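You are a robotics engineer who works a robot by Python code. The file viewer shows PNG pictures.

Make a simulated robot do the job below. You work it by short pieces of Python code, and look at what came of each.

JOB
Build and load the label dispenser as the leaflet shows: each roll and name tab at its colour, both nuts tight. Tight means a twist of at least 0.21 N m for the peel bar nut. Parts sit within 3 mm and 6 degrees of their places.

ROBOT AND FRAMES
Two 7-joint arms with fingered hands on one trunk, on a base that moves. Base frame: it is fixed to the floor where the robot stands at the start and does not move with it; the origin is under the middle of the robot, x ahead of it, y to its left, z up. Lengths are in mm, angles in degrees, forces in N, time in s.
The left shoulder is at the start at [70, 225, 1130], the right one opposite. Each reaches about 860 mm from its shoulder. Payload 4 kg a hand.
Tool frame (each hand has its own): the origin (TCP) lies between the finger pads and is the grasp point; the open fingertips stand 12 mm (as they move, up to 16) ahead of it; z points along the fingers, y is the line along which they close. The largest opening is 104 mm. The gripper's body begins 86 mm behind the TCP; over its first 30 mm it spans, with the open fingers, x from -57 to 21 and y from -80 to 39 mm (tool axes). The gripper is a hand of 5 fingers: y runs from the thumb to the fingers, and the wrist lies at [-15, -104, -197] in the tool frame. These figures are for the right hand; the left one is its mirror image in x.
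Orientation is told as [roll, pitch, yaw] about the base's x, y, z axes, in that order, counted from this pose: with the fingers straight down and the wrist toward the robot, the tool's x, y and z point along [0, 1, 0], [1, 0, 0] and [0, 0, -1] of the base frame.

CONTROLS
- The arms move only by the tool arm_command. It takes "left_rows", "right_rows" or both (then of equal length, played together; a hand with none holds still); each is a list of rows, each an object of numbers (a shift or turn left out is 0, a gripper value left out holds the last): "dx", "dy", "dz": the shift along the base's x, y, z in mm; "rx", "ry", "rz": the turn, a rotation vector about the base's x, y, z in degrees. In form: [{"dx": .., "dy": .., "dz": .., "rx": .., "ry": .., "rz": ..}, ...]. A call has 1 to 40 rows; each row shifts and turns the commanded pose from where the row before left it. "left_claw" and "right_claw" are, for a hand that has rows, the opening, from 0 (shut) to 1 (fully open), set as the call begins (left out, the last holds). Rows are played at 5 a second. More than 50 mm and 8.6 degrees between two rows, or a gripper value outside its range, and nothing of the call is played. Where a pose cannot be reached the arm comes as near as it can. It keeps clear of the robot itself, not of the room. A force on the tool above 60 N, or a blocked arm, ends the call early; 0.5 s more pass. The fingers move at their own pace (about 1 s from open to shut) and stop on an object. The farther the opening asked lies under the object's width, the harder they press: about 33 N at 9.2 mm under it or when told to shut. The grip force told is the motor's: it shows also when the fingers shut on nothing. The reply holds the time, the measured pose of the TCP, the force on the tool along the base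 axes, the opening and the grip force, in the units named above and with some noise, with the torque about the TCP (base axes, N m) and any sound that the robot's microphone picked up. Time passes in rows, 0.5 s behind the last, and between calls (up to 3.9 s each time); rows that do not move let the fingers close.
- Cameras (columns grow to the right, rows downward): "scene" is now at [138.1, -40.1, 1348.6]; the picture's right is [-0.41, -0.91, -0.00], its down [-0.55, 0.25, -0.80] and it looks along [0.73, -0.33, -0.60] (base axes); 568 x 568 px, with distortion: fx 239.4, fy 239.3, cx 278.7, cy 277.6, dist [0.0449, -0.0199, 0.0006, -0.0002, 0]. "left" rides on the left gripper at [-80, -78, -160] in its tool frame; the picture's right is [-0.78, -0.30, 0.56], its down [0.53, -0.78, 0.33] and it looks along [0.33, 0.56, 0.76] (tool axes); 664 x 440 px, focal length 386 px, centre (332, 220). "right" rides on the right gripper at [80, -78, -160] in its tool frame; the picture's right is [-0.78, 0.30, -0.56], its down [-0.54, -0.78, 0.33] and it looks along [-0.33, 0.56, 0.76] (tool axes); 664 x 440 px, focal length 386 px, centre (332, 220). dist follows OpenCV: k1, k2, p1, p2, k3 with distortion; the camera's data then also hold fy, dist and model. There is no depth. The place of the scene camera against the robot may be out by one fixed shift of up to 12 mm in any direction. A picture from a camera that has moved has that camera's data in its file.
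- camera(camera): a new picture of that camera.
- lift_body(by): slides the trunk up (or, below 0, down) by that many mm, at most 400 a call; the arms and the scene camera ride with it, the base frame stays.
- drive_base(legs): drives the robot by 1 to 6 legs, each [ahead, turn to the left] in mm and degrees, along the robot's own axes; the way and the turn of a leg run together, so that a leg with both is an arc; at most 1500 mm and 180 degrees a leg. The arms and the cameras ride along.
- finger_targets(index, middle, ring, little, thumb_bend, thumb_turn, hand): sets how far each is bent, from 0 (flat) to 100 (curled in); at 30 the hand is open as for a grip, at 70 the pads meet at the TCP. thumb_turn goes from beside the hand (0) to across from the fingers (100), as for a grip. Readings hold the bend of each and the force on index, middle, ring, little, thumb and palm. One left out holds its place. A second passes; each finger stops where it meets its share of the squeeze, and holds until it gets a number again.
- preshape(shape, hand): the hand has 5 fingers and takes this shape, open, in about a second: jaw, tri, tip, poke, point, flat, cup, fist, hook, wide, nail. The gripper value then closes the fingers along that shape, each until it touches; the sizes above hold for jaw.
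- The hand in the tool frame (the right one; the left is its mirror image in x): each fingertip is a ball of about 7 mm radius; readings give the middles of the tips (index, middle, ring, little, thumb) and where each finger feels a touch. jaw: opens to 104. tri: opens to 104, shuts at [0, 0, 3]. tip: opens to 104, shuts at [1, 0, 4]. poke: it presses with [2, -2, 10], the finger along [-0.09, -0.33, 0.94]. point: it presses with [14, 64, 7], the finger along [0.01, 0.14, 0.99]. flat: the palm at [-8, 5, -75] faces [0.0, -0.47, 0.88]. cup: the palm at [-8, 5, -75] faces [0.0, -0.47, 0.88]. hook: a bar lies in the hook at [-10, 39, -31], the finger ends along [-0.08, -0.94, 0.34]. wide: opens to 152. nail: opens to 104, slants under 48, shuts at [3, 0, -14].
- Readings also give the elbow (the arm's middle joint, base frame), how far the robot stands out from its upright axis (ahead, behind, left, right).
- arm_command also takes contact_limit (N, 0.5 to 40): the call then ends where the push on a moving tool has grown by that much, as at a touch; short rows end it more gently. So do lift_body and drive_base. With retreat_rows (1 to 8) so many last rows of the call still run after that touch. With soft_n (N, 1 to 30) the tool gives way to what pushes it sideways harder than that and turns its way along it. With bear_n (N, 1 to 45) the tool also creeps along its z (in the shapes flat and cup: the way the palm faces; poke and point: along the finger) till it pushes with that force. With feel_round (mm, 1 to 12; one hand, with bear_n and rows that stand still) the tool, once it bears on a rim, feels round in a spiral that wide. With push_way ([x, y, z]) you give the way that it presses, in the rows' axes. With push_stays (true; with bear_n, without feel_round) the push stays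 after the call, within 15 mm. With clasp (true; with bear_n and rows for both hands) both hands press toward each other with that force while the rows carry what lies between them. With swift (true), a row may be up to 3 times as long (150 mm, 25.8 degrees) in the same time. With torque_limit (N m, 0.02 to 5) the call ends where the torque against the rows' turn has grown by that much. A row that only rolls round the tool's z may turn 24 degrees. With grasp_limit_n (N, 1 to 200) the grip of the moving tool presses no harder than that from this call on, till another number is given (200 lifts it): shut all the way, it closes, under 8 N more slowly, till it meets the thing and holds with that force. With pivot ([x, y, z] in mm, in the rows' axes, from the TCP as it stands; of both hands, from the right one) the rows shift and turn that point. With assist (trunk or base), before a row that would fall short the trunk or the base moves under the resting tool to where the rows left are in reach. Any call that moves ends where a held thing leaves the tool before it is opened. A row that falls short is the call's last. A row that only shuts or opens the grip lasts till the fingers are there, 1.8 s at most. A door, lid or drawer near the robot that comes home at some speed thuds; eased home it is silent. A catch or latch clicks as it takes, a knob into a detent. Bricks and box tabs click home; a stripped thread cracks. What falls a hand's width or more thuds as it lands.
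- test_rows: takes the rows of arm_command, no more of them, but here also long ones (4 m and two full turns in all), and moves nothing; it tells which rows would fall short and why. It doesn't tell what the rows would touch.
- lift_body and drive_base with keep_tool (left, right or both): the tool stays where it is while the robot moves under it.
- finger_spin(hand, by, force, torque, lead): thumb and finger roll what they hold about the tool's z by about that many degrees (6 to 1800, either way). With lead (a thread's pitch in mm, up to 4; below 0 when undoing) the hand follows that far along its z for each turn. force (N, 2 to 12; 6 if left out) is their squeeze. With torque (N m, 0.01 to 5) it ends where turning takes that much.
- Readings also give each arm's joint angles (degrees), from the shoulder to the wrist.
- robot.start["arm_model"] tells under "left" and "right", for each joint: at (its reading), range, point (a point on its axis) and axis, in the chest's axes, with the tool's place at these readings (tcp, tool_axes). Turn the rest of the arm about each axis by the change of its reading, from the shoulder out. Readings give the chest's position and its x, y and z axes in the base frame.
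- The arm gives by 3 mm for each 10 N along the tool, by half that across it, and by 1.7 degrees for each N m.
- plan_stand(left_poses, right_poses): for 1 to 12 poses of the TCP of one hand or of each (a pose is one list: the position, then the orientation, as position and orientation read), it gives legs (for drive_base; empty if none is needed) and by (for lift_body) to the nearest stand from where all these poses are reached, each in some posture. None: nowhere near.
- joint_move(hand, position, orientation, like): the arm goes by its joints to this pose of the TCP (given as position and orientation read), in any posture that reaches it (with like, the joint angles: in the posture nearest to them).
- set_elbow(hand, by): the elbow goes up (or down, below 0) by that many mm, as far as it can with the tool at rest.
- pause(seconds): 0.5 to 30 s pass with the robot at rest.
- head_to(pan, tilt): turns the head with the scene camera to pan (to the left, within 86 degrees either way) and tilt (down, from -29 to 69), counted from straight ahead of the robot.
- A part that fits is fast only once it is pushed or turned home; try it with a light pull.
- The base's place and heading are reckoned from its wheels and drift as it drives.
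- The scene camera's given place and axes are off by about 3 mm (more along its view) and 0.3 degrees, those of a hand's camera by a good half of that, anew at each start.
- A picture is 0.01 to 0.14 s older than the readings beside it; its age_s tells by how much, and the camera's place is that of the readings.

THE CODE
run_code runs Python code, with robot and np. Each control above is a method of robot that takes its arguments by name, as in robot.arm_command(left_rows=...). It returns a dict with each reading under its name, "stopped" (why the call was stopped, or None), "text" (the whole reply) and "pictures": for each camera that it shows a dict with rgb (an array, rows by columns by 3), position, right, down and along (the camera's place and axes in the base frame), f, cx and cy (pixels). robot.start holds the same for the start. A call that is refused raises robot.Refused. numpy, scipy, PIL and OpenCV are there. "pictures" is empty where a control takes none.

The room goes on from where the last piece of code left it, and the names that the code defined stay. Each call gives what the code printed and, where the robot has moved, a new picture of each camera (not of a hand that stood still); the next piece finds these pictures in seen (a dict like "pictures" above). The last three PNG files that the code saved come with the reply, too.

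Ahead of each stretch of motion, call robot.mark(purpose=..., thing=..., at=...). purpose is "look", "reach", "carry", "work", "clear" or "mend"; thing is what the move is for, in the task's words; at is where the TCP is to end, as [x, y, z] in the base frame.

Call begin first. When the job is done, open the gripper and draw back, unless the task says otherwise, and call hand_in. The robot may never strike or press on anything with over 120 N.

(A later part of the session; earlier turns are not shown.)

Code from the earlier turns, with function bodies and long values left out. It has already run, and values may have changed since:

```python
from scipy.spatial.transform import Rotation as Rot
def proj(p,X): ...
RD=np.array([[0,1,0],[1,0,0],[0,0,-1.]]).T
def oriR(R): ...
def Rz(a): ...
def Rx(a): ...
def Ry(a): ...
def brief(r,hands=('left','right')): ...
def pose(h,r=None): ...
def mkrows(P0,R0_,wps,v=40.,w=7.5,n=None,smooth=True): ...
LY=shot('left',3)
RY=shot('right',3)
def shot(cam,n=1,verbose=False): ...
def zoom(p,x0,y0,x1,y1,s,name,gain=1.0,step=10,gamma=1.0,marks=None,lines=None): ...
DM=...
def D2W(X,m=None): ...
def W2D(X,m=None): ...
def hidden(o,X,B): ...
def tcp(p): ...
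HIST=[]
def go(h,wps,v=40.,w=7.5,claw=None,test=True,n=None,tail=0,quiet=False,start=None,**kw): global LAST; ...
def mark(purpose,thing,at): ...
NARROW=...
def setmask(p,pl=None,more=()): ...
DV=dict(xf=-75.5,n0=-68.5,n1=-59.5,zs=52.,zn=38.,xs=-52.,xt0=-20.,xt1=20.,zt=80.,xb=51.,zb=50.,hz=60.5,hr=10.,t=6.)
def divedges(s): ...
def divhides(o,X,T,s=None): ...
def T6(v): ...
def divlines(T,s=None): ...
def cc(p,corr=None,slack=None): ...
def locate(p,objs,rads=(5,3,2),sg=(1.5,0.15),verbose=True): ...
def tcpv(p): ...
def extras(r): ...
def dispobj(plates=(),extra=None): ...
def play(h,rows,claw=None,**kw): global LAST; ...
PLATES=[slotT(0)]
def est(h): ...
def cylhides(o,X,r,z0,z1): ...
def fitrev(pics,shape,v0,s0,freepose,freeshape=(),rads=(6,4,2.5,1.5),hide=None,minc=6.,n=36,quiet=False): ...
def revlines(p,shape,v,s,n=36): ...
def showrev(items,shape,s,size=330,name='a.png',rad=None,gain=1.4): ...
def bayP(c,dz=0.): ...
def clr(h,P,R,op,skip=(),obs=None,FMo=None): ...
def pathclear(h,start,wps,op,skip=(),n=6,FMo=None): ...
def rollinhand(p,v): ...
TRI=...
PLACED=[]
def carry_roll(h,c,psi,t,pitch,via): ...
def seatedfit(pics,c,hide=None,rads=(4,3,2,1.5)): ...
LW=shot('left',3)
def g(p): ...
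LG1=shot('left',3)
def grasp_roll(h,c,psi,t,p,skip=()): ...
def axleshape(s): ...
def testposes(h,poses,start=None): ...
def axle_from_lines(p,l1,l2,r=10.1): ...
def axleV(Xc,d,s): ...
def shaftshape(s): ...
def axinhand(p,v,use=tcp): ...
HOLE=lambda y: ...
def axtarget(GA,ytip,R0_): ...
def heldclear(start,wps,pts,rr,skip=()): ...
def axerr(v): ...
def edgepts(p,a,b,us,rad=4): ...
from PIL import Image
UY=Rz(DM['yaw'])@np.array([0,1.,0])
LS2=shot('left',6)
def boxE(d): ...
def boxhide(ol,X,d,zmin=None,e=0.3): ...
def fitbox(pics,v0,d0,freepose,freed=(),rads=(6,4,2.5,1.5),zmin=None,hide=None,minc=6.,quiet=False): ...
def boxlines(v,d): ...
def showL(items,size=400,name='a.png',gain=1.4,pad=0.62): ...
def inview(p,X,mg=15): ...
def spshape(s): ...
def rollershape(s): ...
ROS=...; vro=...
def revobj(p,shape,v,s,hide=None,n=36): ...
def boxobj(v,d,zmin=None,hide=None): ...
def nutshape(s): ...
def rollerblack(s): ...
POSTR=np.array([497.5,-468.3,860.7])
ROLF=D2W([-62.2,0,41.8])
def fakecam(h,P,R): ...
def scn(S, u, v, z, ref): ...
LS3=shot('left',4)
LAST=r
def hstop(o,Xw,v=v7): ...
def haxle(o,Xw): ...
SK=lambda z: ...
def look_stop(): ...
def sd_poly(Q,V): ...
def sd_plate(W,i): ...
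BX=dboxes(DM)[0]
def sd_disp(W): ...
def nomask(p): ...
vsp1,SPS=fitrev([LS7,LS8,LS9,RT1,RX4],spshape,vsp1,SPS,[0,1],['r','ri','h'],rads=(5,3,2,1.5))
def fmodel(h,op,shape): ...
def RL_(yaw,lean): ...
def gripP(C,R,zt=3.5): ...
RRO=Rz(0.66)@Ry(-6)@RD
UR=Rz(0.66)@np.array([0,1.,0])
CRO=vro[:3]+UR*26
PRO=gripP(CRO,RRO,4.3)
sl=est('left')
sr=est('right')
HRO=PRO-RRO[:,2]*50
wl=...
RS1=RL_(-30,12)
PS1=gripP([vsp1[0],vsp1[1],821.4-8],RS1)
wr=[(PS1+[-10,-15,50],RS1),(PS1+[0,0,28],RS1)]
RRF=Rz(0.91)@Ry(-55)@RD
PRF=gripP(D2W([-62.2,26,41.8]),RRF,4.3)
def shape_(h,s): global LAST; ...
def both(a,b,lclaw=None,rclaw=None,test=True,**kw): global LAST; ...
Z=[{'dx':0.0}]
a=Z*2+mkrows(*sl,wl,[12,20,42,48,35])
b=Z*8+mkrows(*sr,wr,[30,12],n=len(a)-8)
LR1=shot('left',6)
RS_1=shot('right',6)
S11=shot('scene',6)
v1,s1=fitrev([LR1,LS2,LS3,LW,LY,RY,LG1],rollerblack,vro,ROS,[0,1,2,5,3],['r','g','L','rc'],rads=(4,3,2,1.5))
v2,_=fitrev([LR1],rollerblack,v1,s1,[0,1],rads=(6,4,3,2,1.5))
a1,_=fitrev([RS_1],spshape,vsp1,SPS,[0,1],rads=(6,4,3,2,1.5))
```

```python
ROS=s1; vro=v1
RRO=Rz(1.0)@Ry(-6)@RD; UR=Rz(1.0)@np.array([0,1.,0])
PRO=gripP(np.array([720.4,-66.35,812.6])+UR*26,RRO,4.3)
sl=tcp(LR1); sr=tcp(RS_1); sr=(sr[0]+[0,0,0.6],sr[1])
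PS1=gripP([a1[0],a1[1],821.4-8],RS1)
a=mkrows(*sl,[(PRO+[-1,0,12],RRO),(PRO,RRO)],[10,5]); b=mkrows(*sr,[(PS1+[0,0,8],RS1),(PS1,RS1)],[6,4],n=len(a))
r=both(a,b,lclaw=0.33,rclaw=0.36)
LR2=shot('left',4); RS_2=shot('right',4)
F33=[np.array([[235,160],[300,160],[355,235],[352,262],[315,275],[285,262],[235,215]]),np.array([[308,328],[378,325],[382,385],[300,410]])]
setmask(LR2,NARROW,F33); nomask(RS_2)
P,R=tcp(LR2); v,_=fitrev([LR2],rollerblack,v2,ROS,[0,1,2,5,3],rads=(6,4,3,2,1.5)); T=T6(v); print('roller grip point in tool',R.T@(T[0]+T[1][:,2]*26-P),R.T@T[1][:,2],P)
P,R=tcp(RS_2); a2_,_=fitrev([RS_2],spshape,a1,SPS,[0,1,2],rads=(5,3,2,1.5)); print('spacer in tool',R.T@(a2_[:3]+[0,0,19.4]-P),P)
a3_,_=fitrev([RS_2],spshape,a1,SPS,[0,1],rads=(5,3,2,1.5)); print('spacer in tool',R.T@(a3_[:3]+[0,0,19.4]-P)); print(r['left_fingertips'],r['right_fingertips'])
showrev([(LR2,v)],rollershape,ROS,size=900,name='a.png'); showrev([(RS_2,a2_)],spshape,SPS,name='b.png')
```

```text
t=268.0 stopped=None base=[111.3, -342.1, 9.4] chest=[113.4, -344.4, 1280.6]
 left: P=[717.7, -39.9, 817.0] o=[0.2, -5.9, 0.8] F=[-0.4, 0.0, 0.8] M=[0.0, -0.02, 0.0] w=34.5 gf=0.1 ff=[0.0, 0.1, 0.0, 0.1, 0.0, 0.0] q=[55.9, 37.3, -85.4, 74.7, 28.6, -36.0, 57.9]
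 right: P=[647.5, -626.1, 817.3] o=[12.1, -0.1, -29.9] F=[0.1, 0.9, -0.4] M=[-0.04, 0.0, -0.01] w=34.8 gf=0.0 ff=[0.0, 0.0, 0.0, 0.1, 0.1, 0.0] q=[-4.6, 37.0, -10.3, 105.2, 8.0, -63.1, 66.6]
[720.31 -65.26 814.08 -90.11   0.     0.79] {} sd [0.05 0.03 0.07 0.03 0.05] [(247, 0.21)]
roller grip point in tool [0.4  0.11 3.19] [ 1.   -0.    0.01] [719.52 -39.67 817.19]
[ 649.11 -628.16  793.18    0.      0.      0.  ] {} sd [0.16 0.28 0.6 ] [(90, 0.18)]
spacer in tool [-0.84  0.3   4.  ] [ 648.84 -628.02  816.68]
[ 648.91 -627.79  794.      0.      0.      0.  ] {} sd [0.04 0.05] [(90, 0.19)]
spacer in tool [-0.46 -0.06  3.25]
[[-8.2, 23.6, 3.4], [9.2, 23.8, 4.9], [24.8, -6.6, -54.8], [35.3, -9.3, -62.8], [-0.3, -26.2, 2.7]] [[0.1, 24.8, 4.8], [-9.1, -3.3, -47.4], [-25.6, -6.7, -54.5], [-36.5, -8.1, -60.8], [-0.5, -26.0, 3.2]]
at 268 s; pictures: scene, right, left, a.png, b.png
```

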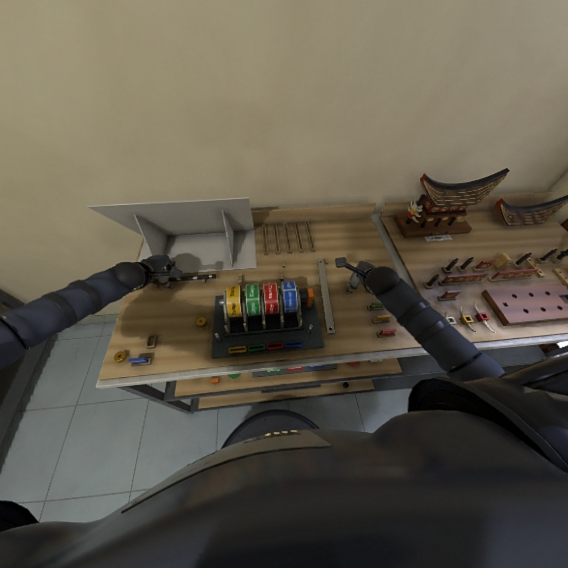

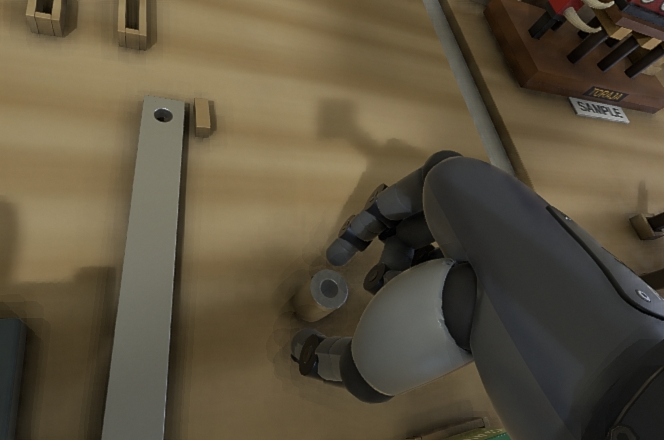

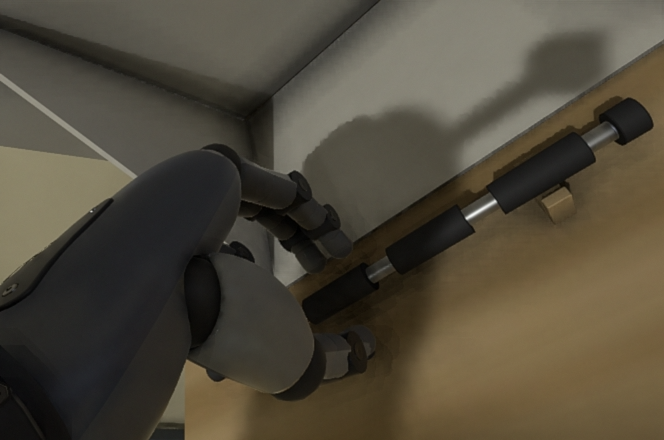

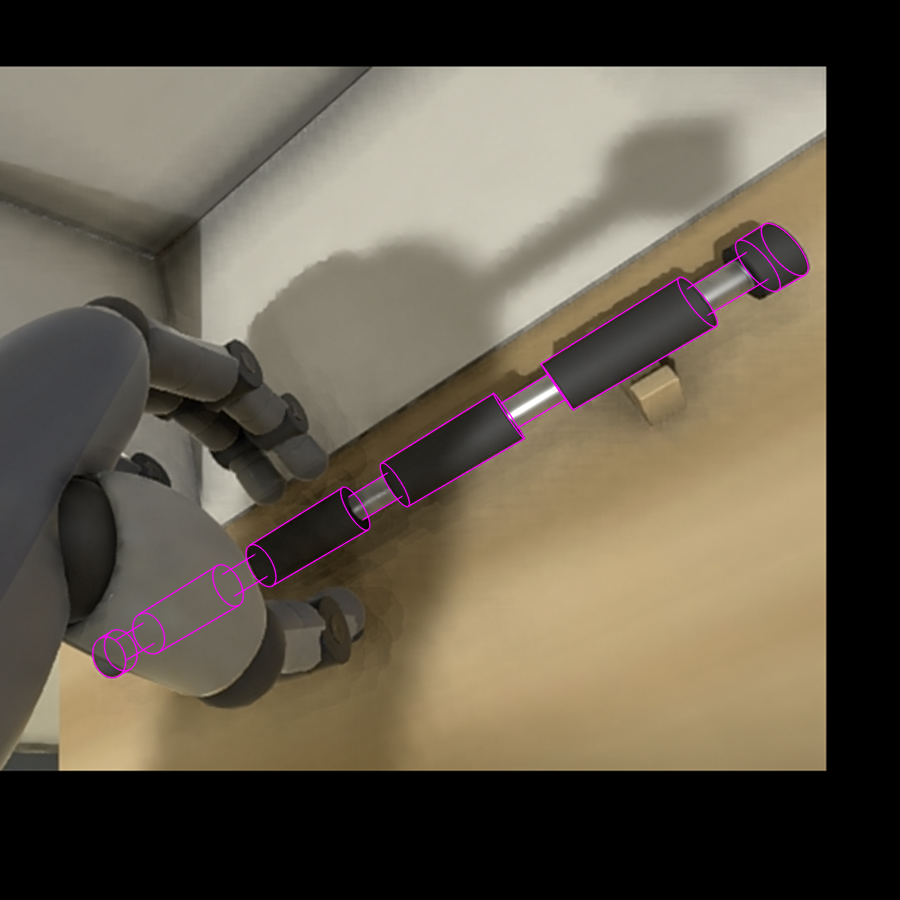

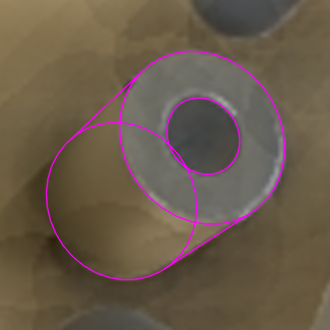

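```python
r=both(Z*5,Z*5,lclaw=0,rclaw=0,test=False,grasp_limit_n=13)
print(r['left_fingertips'],r['right_fingertips'])
LR3=shot('left',4); RS_3=shot('right',4)
Image.fromarray(np.hstack([zoom(cc(LR3),230,160,470,400,3.5,None,1.8,0,0.7),zoom(cc(RS_3),220,160,460,400,3.5,None,1.8,0,0.7)])).save('a.png')
```

```text
t=270.6 stopped=None base=[111.3, -342.1, 9.4] chest=[113.3, -344.4, 1280.6]
 left: P=[719.3, -40.0, 817.7] o=[0.2, -5.8, 0.8] F=[1.3, 0.6, 1.2] M=[-0.04, 0.0, -0.02] w=11.6 gf=12.9 ff=[5.4, 5.2, 0.0, 0.1, 9.5, 0.0] q=[56.0, 37.4, -85.4, 74.8, 28.6, -36.0, 57.9]
 right: P=[647.6, -626.1, 817.0] o=[12.2, -0.1, -29.9] F=[0.1, 0.2, 0.7] M=[0.01, -0.01, -0.03] w=14.4 gf=13.4 ff=[11.9, 0.0, 0.0, 0.0, 11.9, 0.1] q=[-4.6, 37.0, -10.3, 105.2, 7.9, -63.0, 66.6]
   left_mean force : [0.45, 0.12, 0.95]
   left_touch : [[-9.0, 7.0, 4.7], [8.8, 7.2, 5.5], None, None, [0.2, -7.0, 4.7]]
   right_mean force : [0.03, -0.11, 0.14]
   right_touch : [[1.4, 9.0, 3.5], None, None, None, [1.4, -9.7, 2.7]]
[[-9.0, 12.5, 2.7], [8.5, 11.7, 3.7], [24.7, -6.3, -64.3], [36.2, -6.1, -69.1], [-0.9, -11.6, 1.8]] [[1.1, 12.7, 4.0], [-7.5, -2.6, -58.8], [-24.7, -5.0, -64.9], [-37.4, -4.6, -69.9], [-0.9, -15.1, 2.8]]
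at 271 s; pictures: scene, right, left, a.png
```

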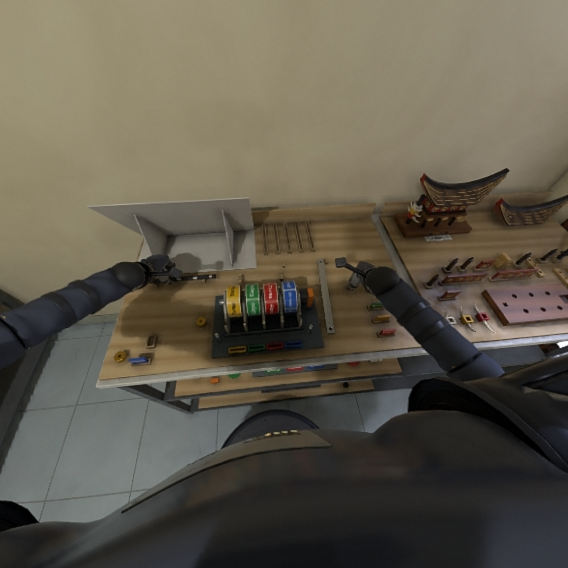

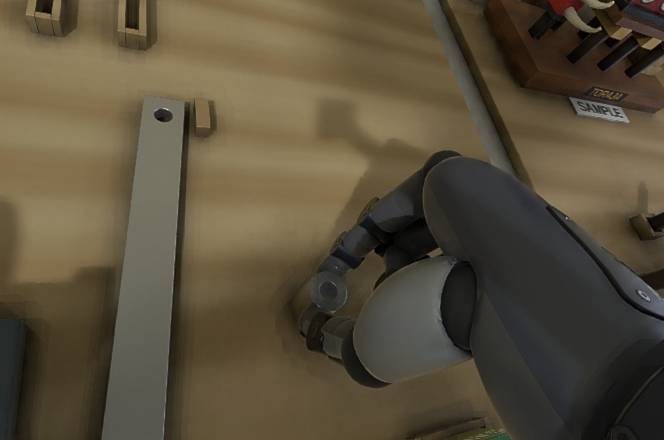

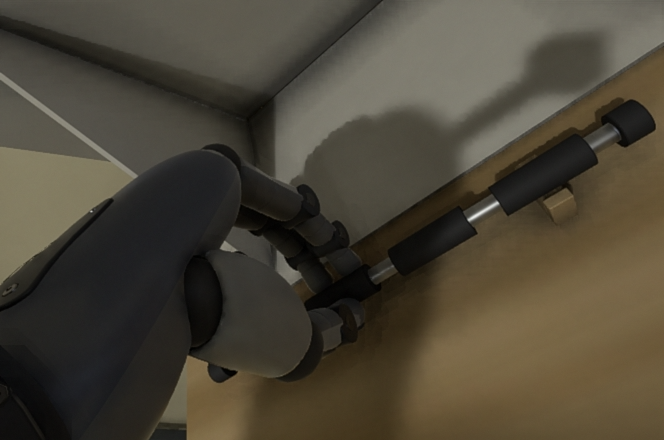

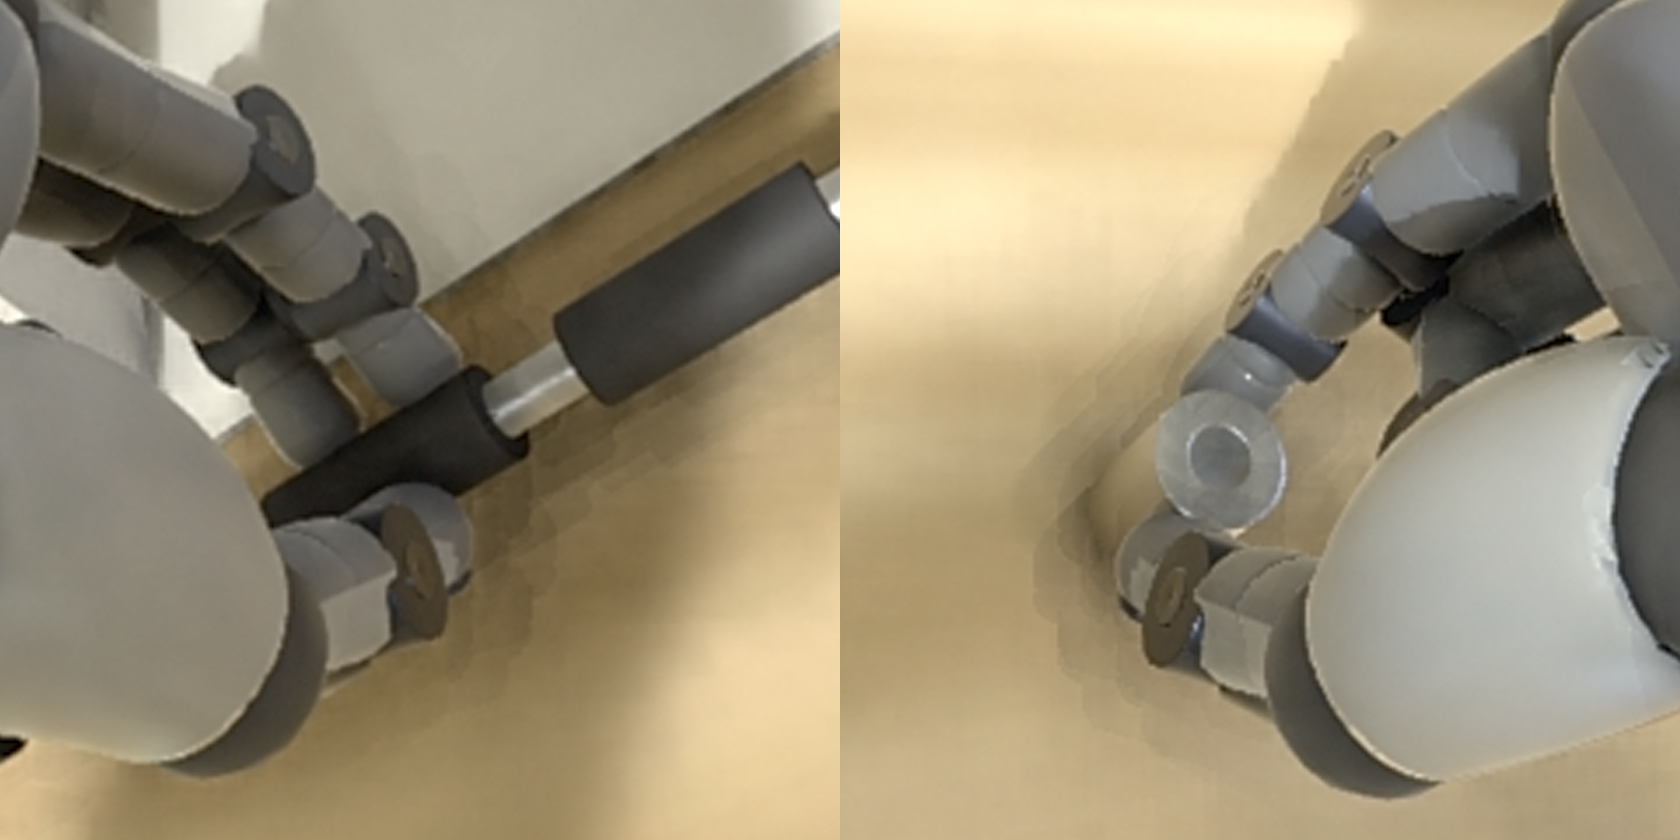

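```python
mark('carry','guide roller',PRF)
r=play('left',[{'dz':4.}]*4+Z*2); print(r['left_fingertips'])
FSH=[np.array([[235,160],[300,160],[345,225],[364,262],[345,276],[315,293],[285,270],[235,225]]),np.array([[305,305],[350,295],[368,305],[368,335],[345,352],[300,390]])]
LR4=shot('left',4); setmask(LR4,NARROW,FSH)
P,R=tcp(LR4); v4,_=fitrev([LR4],rollerblack,v+[0,0,14,0,0,0],ROS,[0,1,2,5,3],rads=(8,6,4,3,2,1.5)); T=T6(v4); print('roller grip point in tool',R.T@(T[0]+T[1][:,2]*26-P),R.T@T[1][:,2],P)
showrev([(LR4,v4)],rollershape,ROS,size=900,name='a.png')
```

```text
t=272.1 stopped=None base=[111.3, -342.1, 9.4] chest=[113.6, -344.3, 1280.6]
 left: P=[718.7, -41.5, 833.7] o=[-0.4, -5.8, 0.8] F=[-0.4, -0.7, -0.8] M=[0.02, -0.03, 0.01] w=11.3 gf=13.1 ff=[4.1, 4.9, 0.0, 0.0, 9.2, 0.1] q=[57.2, 38.7, -85.0, 77.3, 30.5, -37.6, 56.9]
   left_mean force : [0.13, -0.04, -1.15]
   left_touch : [[-9.1, 7.0, 5.2], [9.0, 6.9, 5.1], None, None, [0.1, -7.5, 5.2]]
   right_mean force : [0.3, 0.09, -0.49]
   right_touch : [[0.5, 8.8, 4.1], None, None, None, [0.8, -9.9, 2.6]]
[[-9.0, 12.5, 2.7], [8.6, 11.4, 2.6], [25.1, -5.2, -66.3], [36.8, -5.2, -70.7], [-0.9, -11.6, 1.8]]
[719.01 -65.94 828.71 -87.53   0.     1.9 ] {} sd [0.05 0.03 0.07 0.03 0.05] [(231, 0.17)]
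roller grip point in tool [-0.02 -1.07  4.24] [ 1.   -0.01 -0.05] [718.79 -39.93 834.15]
at 272 s; pictures: scene, left, a.png
```

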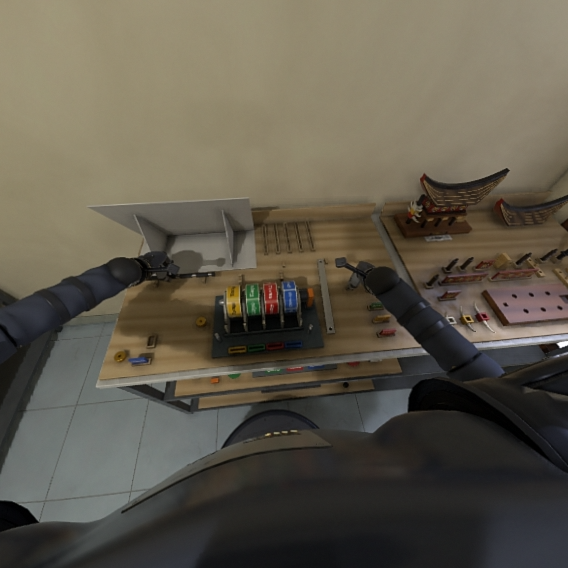

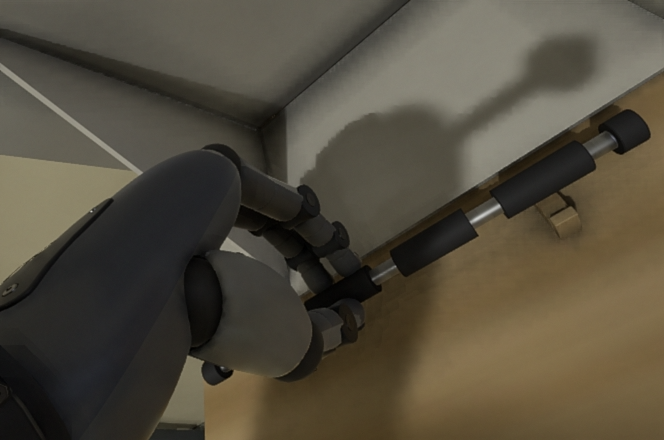

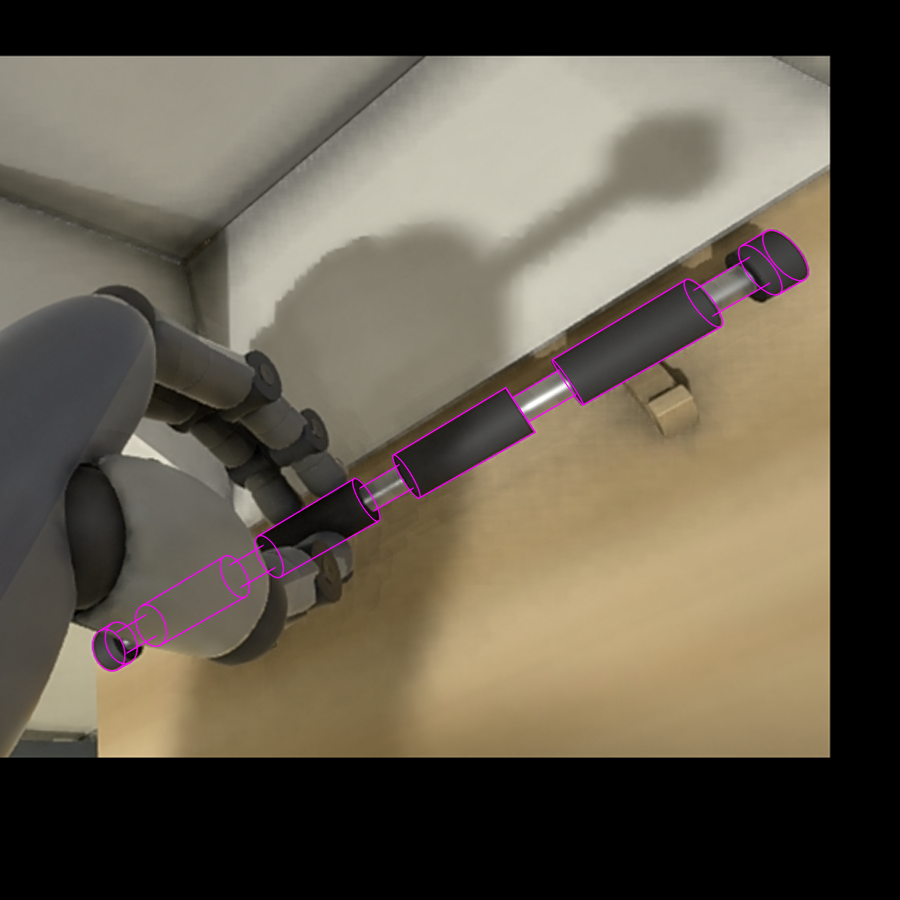

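```python
P,R=tcp(LR4); T=T6(v4)
GRO=[R.T@(T[0]-P)+np.array([0.6,0.6,1.6]),R.T@T[1][:,2]]
def rolltarget(C,R0_,G=None):
    G=G or GRO; a=R0_@G[1]; ax=np.cross(a,UY); R=Rot.from_rotvec(ax/np.linalg.norm(ax)*np.arcsin(np.linalg.norm(ax))).as_matrix()@R0_
    return np.array(C,float)-R@G[0],R
R50=Rz(0.91)@Ry(-50)@RD
wl=[(P+[-4,0,25],R),rolltarget([660,-85,895],Rz(0.9)@Ry(-18)@RD),rolltarget([560,-140,912],Rz(0.9)@Ry(-36)@RD),rolltarget([515,-240,905],Rz(0.9)@Ry(-47)@RD),rolltarget(D2W([-72,15,86]),R50),rolltarget(D2W([-66,0,68]),R50)]
FMr=fmodel('left',11,'tri'); FMr=np.vstack([FMr,[[*(GRO[0]+GRO[1]*s),7.5] for s in np.arange(-112,113,8)]])
print(pathclear('left',(P,R),wl,11,skip=('roller',),FMo=FMr,n=10))
fin=rolltarget(ROLF,R50); print(clr('left',*fin,11,skip=('roller',),FMo=fmodel('left',11,'tri')),oriR(fin[1]))
print(testposes('left',wl+[fin]))
```

```text
(-7.5, 'yellow', 38, 2, np.float64(0.9))
(2.6, 'green', 6) [ -1.9  -50.01  -0.34]
every row is in reach
at 272 s; pictures: scene
```

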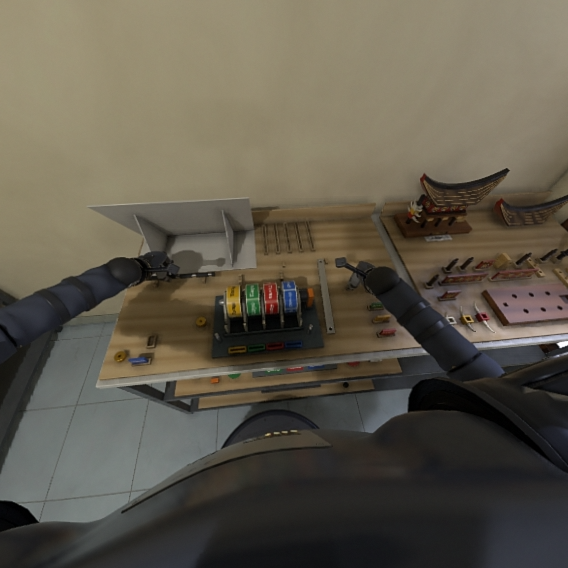

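```python
wl=[(P+[-4,0,25],R),rolltarget([650,-72,892],Rz(0.9)@Ry(-18)@RD),rolltarget([545,-95,908],Rz(0.9)@Ry(-35)@RD),rolltarget([505,-170,905],Rz(0.9)@Ry(-45)@RD),rolltarget(D2W([-78,20,88]),R50),rolltarget(D2W([-66,0,68]),R50)]
print(pathclear('left',(P,R),wl[:-1],11,skip=('roller',),FMo=FMr,n=10),pathclear('left',wl[-2],wl[-1:],11,skip=('roller',),FMo=FMr,n=10))
r=go('left',wl,v=[10,25,32,32,30,8],start=(P,R))
LR5=shot('left',6)
```

```text
(15.9, 'yellow', 38, 3, np.float64(0.4)) (8.7, 'green', 6, 0, np.float64(1.0))
t=277.1 stopped=None base=[111.3, -342.1, 9.4] chest=[113.7, -344.8, 1279.3]
 left: P=[517.3, -313.7, 877.0] o=[-2.4, -49.7, 0.2] F=[0.0, -0.4, -1.0] M=[0.02, 0.0, 0.01] w=11.2 gf=12.9 ff=[4.2, 4.8, 0.1, 0.0, 9.6, 0.0] q=[12.2, 21.0, -82.2, 104.0, -73.5, -70.2, 95.8]
  true [ 517.16 -315.44  878.24] [ -2.29 -49.9    0.15] err [ 0.1  -1.82 -0.74]
   left_touch [[-10.0, 5.2, 5.3], [9.5, 6.7, 5.1], None, None, [0.0, -7.5, 4.4]]
   right_touch [[1.0, 9.7, 3.9], None, None, None, [1.2, -10.6, 3.3]]
at 277 s; pictures: scene, left
```

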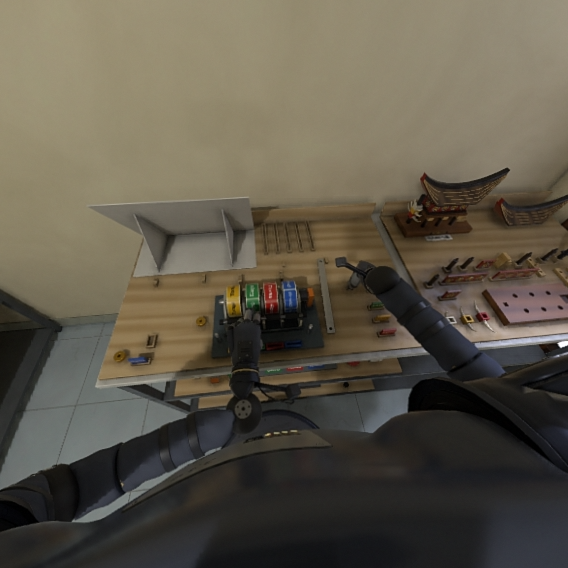

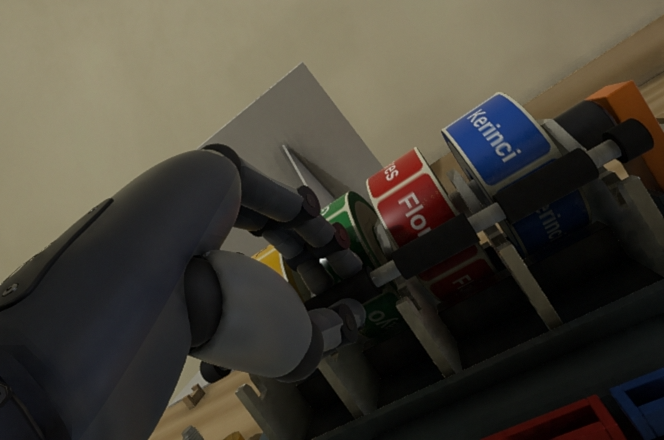

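```python
LR5=shot('left',10); setmask(LR5,NARROW,FSH+[np.array([[195,360],[232,360],[232,388],[195,388]])]); LR5['slack']=np.zeros(6)
def hrev(v,shape,s,pad=1.0):
    T=T6(v); cy,_=shape(s)
    def f(o,Xw):
        h=np.zeros(len(Xw),bool)
        for r0,z0,r1,z1 in cy: h|=cylhides((o-T[0])@T[1],(Xw-T[0])@T[1],max(r0,r1)+pad,min(z0,z1)-pad,max(z0,z1)+pad)
        return h
    return f
def hscene(o,Xw,skip=None):
    hh=hidden(W2D(o),W2D(Xw),BX)
    for T2 in PLATES: hh|=divhides(o,Xw,T2)
    Rb=Rz(DM['yaw'])@Rx(90)
    for c2 in PLACED:
        if c2!=skip: hh|=cylhides((o-bayP(c2))@Rb,(Xw-bayP(c2))@Rb,45.5,-19,19)
    return hh
Ev=divedges(DV); E,TD,hd=dispobj(PLATES)
def locD(p,hx=None,rads=(6,4,2,1.5),more=()):
    hp=lambda o,Xw,X:hscene(o,Xw)|hx(o,Xw) if hx else hscene(o,Xw)
    locate(p,[(E,TD,hp)]+[(Ev,T2,hp) for T2 in PLATES]+list(more),rads=rads)
def rollerV(p,G):
    P,R=tcpv(p); return axleV(P+R@G[0],R@G[1],0)
def rollerr(v):
    T=T6(v); print('roller ends',W2D(T[0]+T[1][:,2]*104)-[-62.2,104,41.8],W2D(T[0]-T[1][:,2]*104)-[-62.2,-104,41.8])
v5=rollerV(LR5,GRO)
locD(LR5,hrev(v5,rollershape,ROS,2.5))
print(tcpv(LR5)[0],oriR(tcpv(LR5)[1]))
v5=rollerV(LR5,GRO); rollerr(v5)
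v5b,_=fitrev([LR5],rollerblack,v5,ROS,[0,1,2,3,5],rads=(5,3,2,1.5),minc=3); rollerr(v5b)
L=sum([divlines(T2) for T2 in PLATES],[])
a=zoom(cc(LR5),190,60,664,440,3.0,None,2.2,0,0.6)
b=zoom(cc(LR5),190,60,664,440,3.0,'b.png',2.2,0,0.6,lines=revlines(LR5,rollershape,v5b,ROS)+L); Image.fromarray(a).save('a.png')
S12=shot('scene',12); zoom(S12,205,275,335,365,10,'c.png',1.6,10,0.7);
```

```text
left n 451 med 0.32 slack [-0.08  0.57  1.08 -0.21 -0.15  0.01]
[ 517.66 -314.03  877.45] [ -2.29 -49.81   0.39]
roller ends [-3.81 -0.41 24.32] [-2.24 -0.4  25.2 ]
[ 522.87 -339.76  872.28  -89.25    0.      0.25] {} sd [0.21 0.04 0.07 0.06 0.16] [(203, 0.32)]
roller ends [-1.39 -0.55 24.98] [-3.8  -0.52 22.25]
at 277 s; pictures: b.png, a.png, c.png
```

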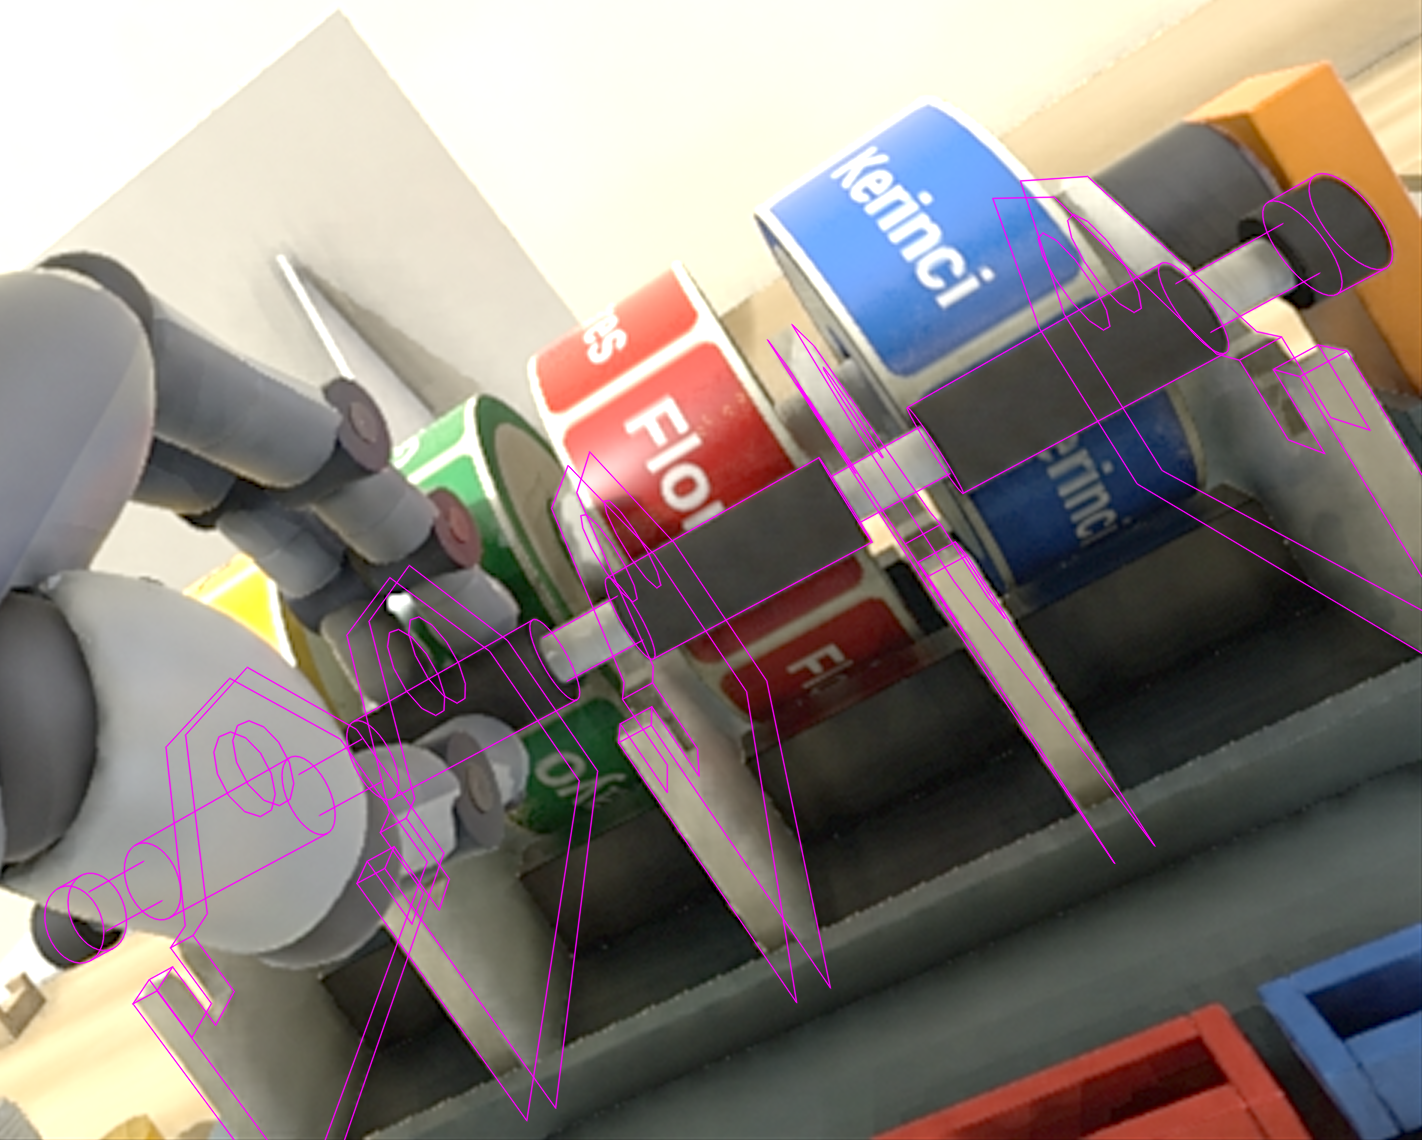

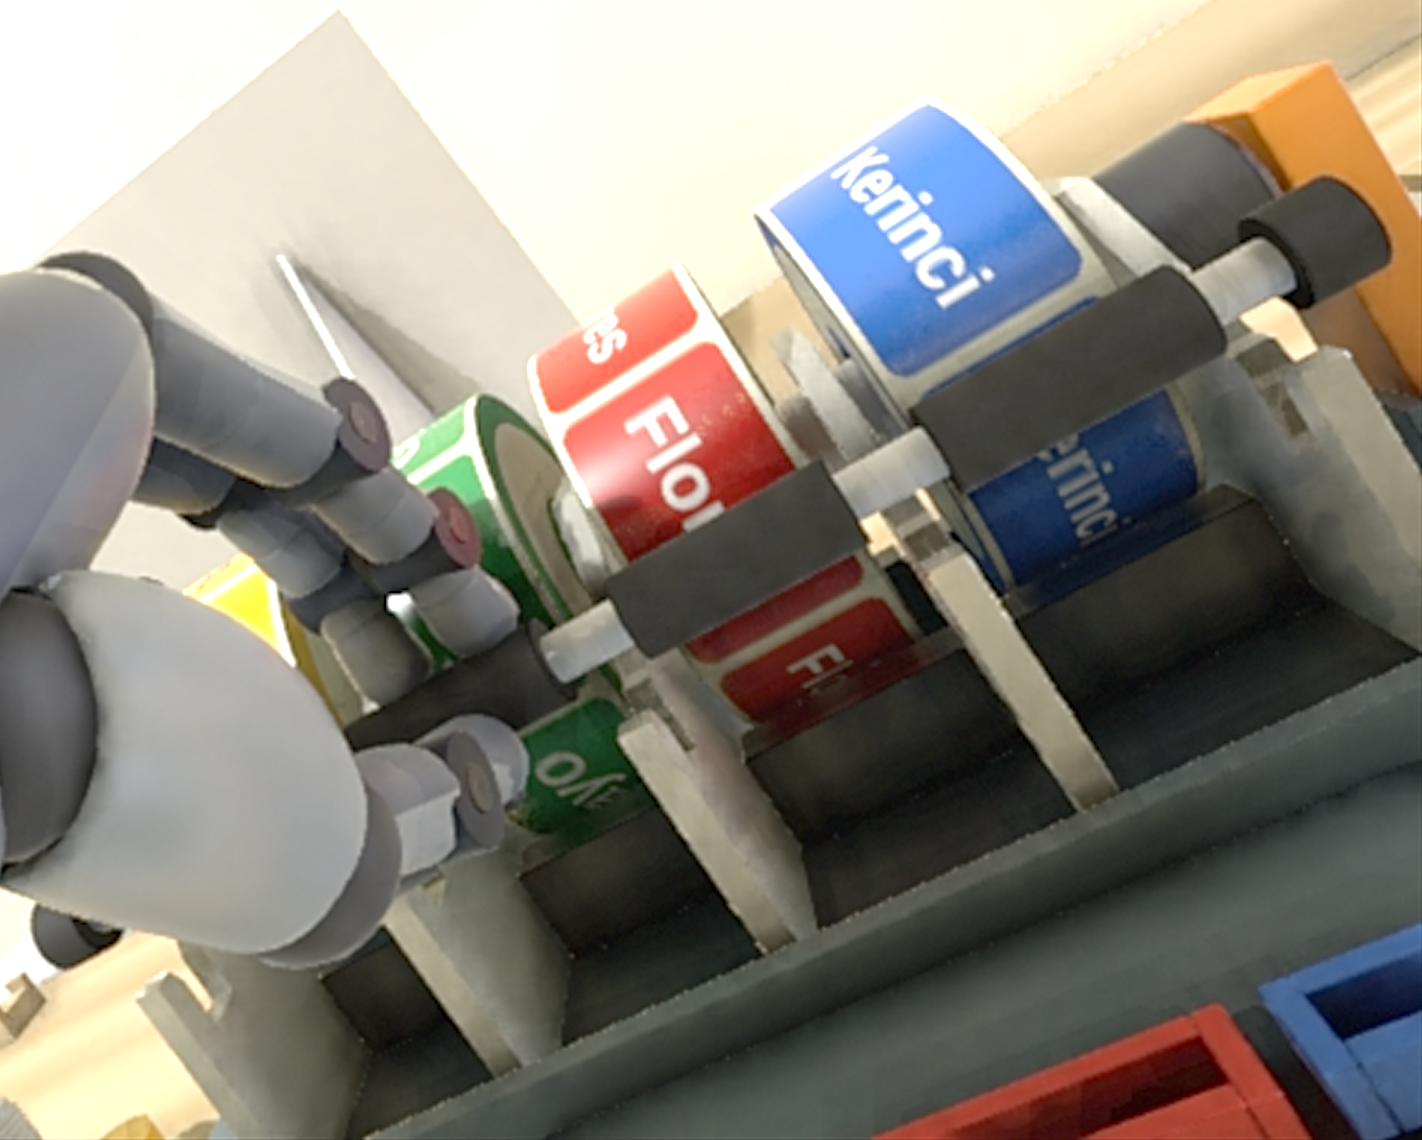

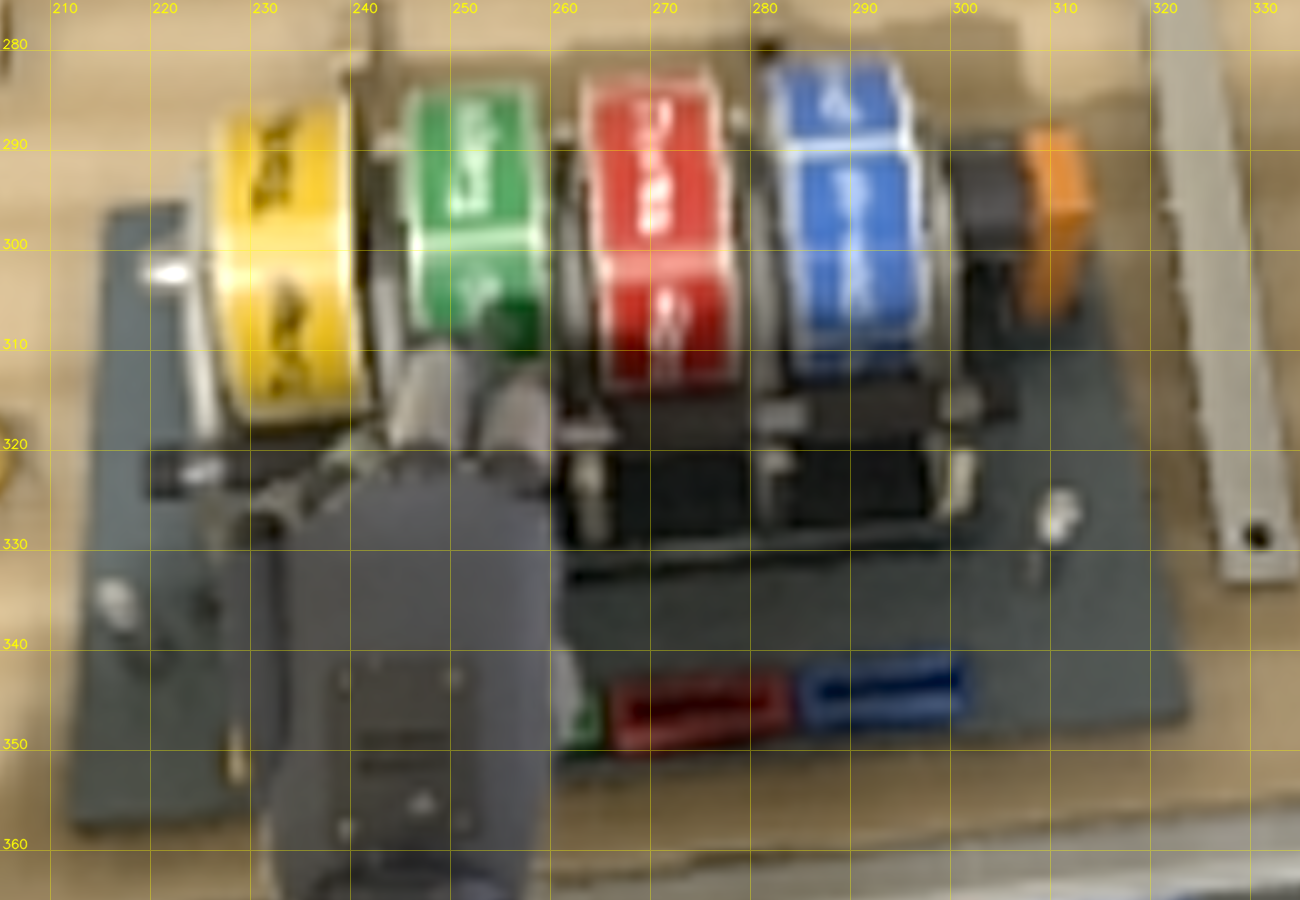

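```python
def rollershape(s):
    cy=[];ci=[]; g=s['g']/2; p=s.get('p',52.0); c=s.get('ci',111)
    for i in range(5):
        y=(i-2)*p; cy.append((s['rs'],max(y-g,-c),s['rs'],min(y+g,c)))
        if i<4: cy.append((s['r'],y+g,s['r'],y+p-g)); ci+=[(s['r'],y+g),(s['r'],y+p-g)]
    cy+=[(s['rc'],-s['L'],s['rc'],-c),(s['rc'],c,s['rc'],s['L'])]
    ci+=[(s['rc'],-s['L']),(s['rc'],-c),(s['rc'],c),(s['rc'],s['L'])]
    return cy,ci
ROS.update(ci=108.5,L=118.5,p=52.0)
out=[]
for p,v0 in ((LR1,v2),(LR2,v),(LR4,v4),(LS2,vro),(LS3,vro)):
    vv,ss=fitrev([p],rollerblack,v0,ROS,[0,1,2,3,5],['r','g','ci','L','rc'],rads=(4,3,2,1.5),minc=3); out.append((p,vv,ss))
ims=[]
for p,vv,ss in out[:3]+out[4:]:
    T=T6(vv); e=-1 if p is not LS3 else 1; c=cc(p); m=proj(c,T[0]+T[1][:,2]*e*106); w=42 if e<0 else 25
    ims.append(np.vstack([zoom(c,m[0]-w,m[1]-w,m[0]+w+1,m[1]+w+1,450/(2*w),None,2.5,0,0.6,lines=L_)[:450,:450] for L_ in (None,revlines(p,rollershape,vv,ss))]))
Image.fromarray(np.hstack(ims)).save('a.png')
```

```text
[719.9  -66.44 813.8  -90.     0.     0.93] {'r': 7.34, 'g': 14.23, 'ci': 108.18, 'L': 117.87, 'rc': 7.4} sd [0.06 0.03 0.11 0.14 0.07 0.03 0.06 0.09 0.11 0.06] [(323, 0.13)]
[720.53 -65.23 813.71 -90.07   0.     0.84] {'r': 7.33, 'g': 14.17, 'ci': 108.07, 'L': 117.85, 'rc': 7.36} sd [0.06 0.03 0.1  0.05 0.03 0.03 0.05 0.06 0.07 0.04] [(283, 0.12)]
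[719.33 -65.81 828.18 -87.47   0.     1.94] {'r': 7.34, 'g': 14.18, 'ci': 108.05, 'L': 117.88, 'rc': 7.35} sd [0.07 0.03 0.11 0.04 0.03 0.03 0.06 0.07 0.08 0.04] [(273, 0.1)]
[719.86 -66.04 812.49 -90.23   0.     0.37] {'r': 7.41, 'g': 14.32, 'ci': 108.77, 'L': 117.77, 'rc': 7.28} sd [0.31 0.05 0.28 0.2  0.22 0.05 0.09 0.23 0.27 0.12] [(334, 0.16)]
[720.05 -66.15 812.16 -90.06   0.     0.51] {'r': 7.2, 'g': 14.3, 'ci': 108.42, 'L': 117.9, 'rc': 7.14} sd [0.36 0.06 0.26 0.17 0.24 0.05 0.09 0.21 0.23 0.11] [(288, 0.11)]
at 277 s; pictures: a.png
```

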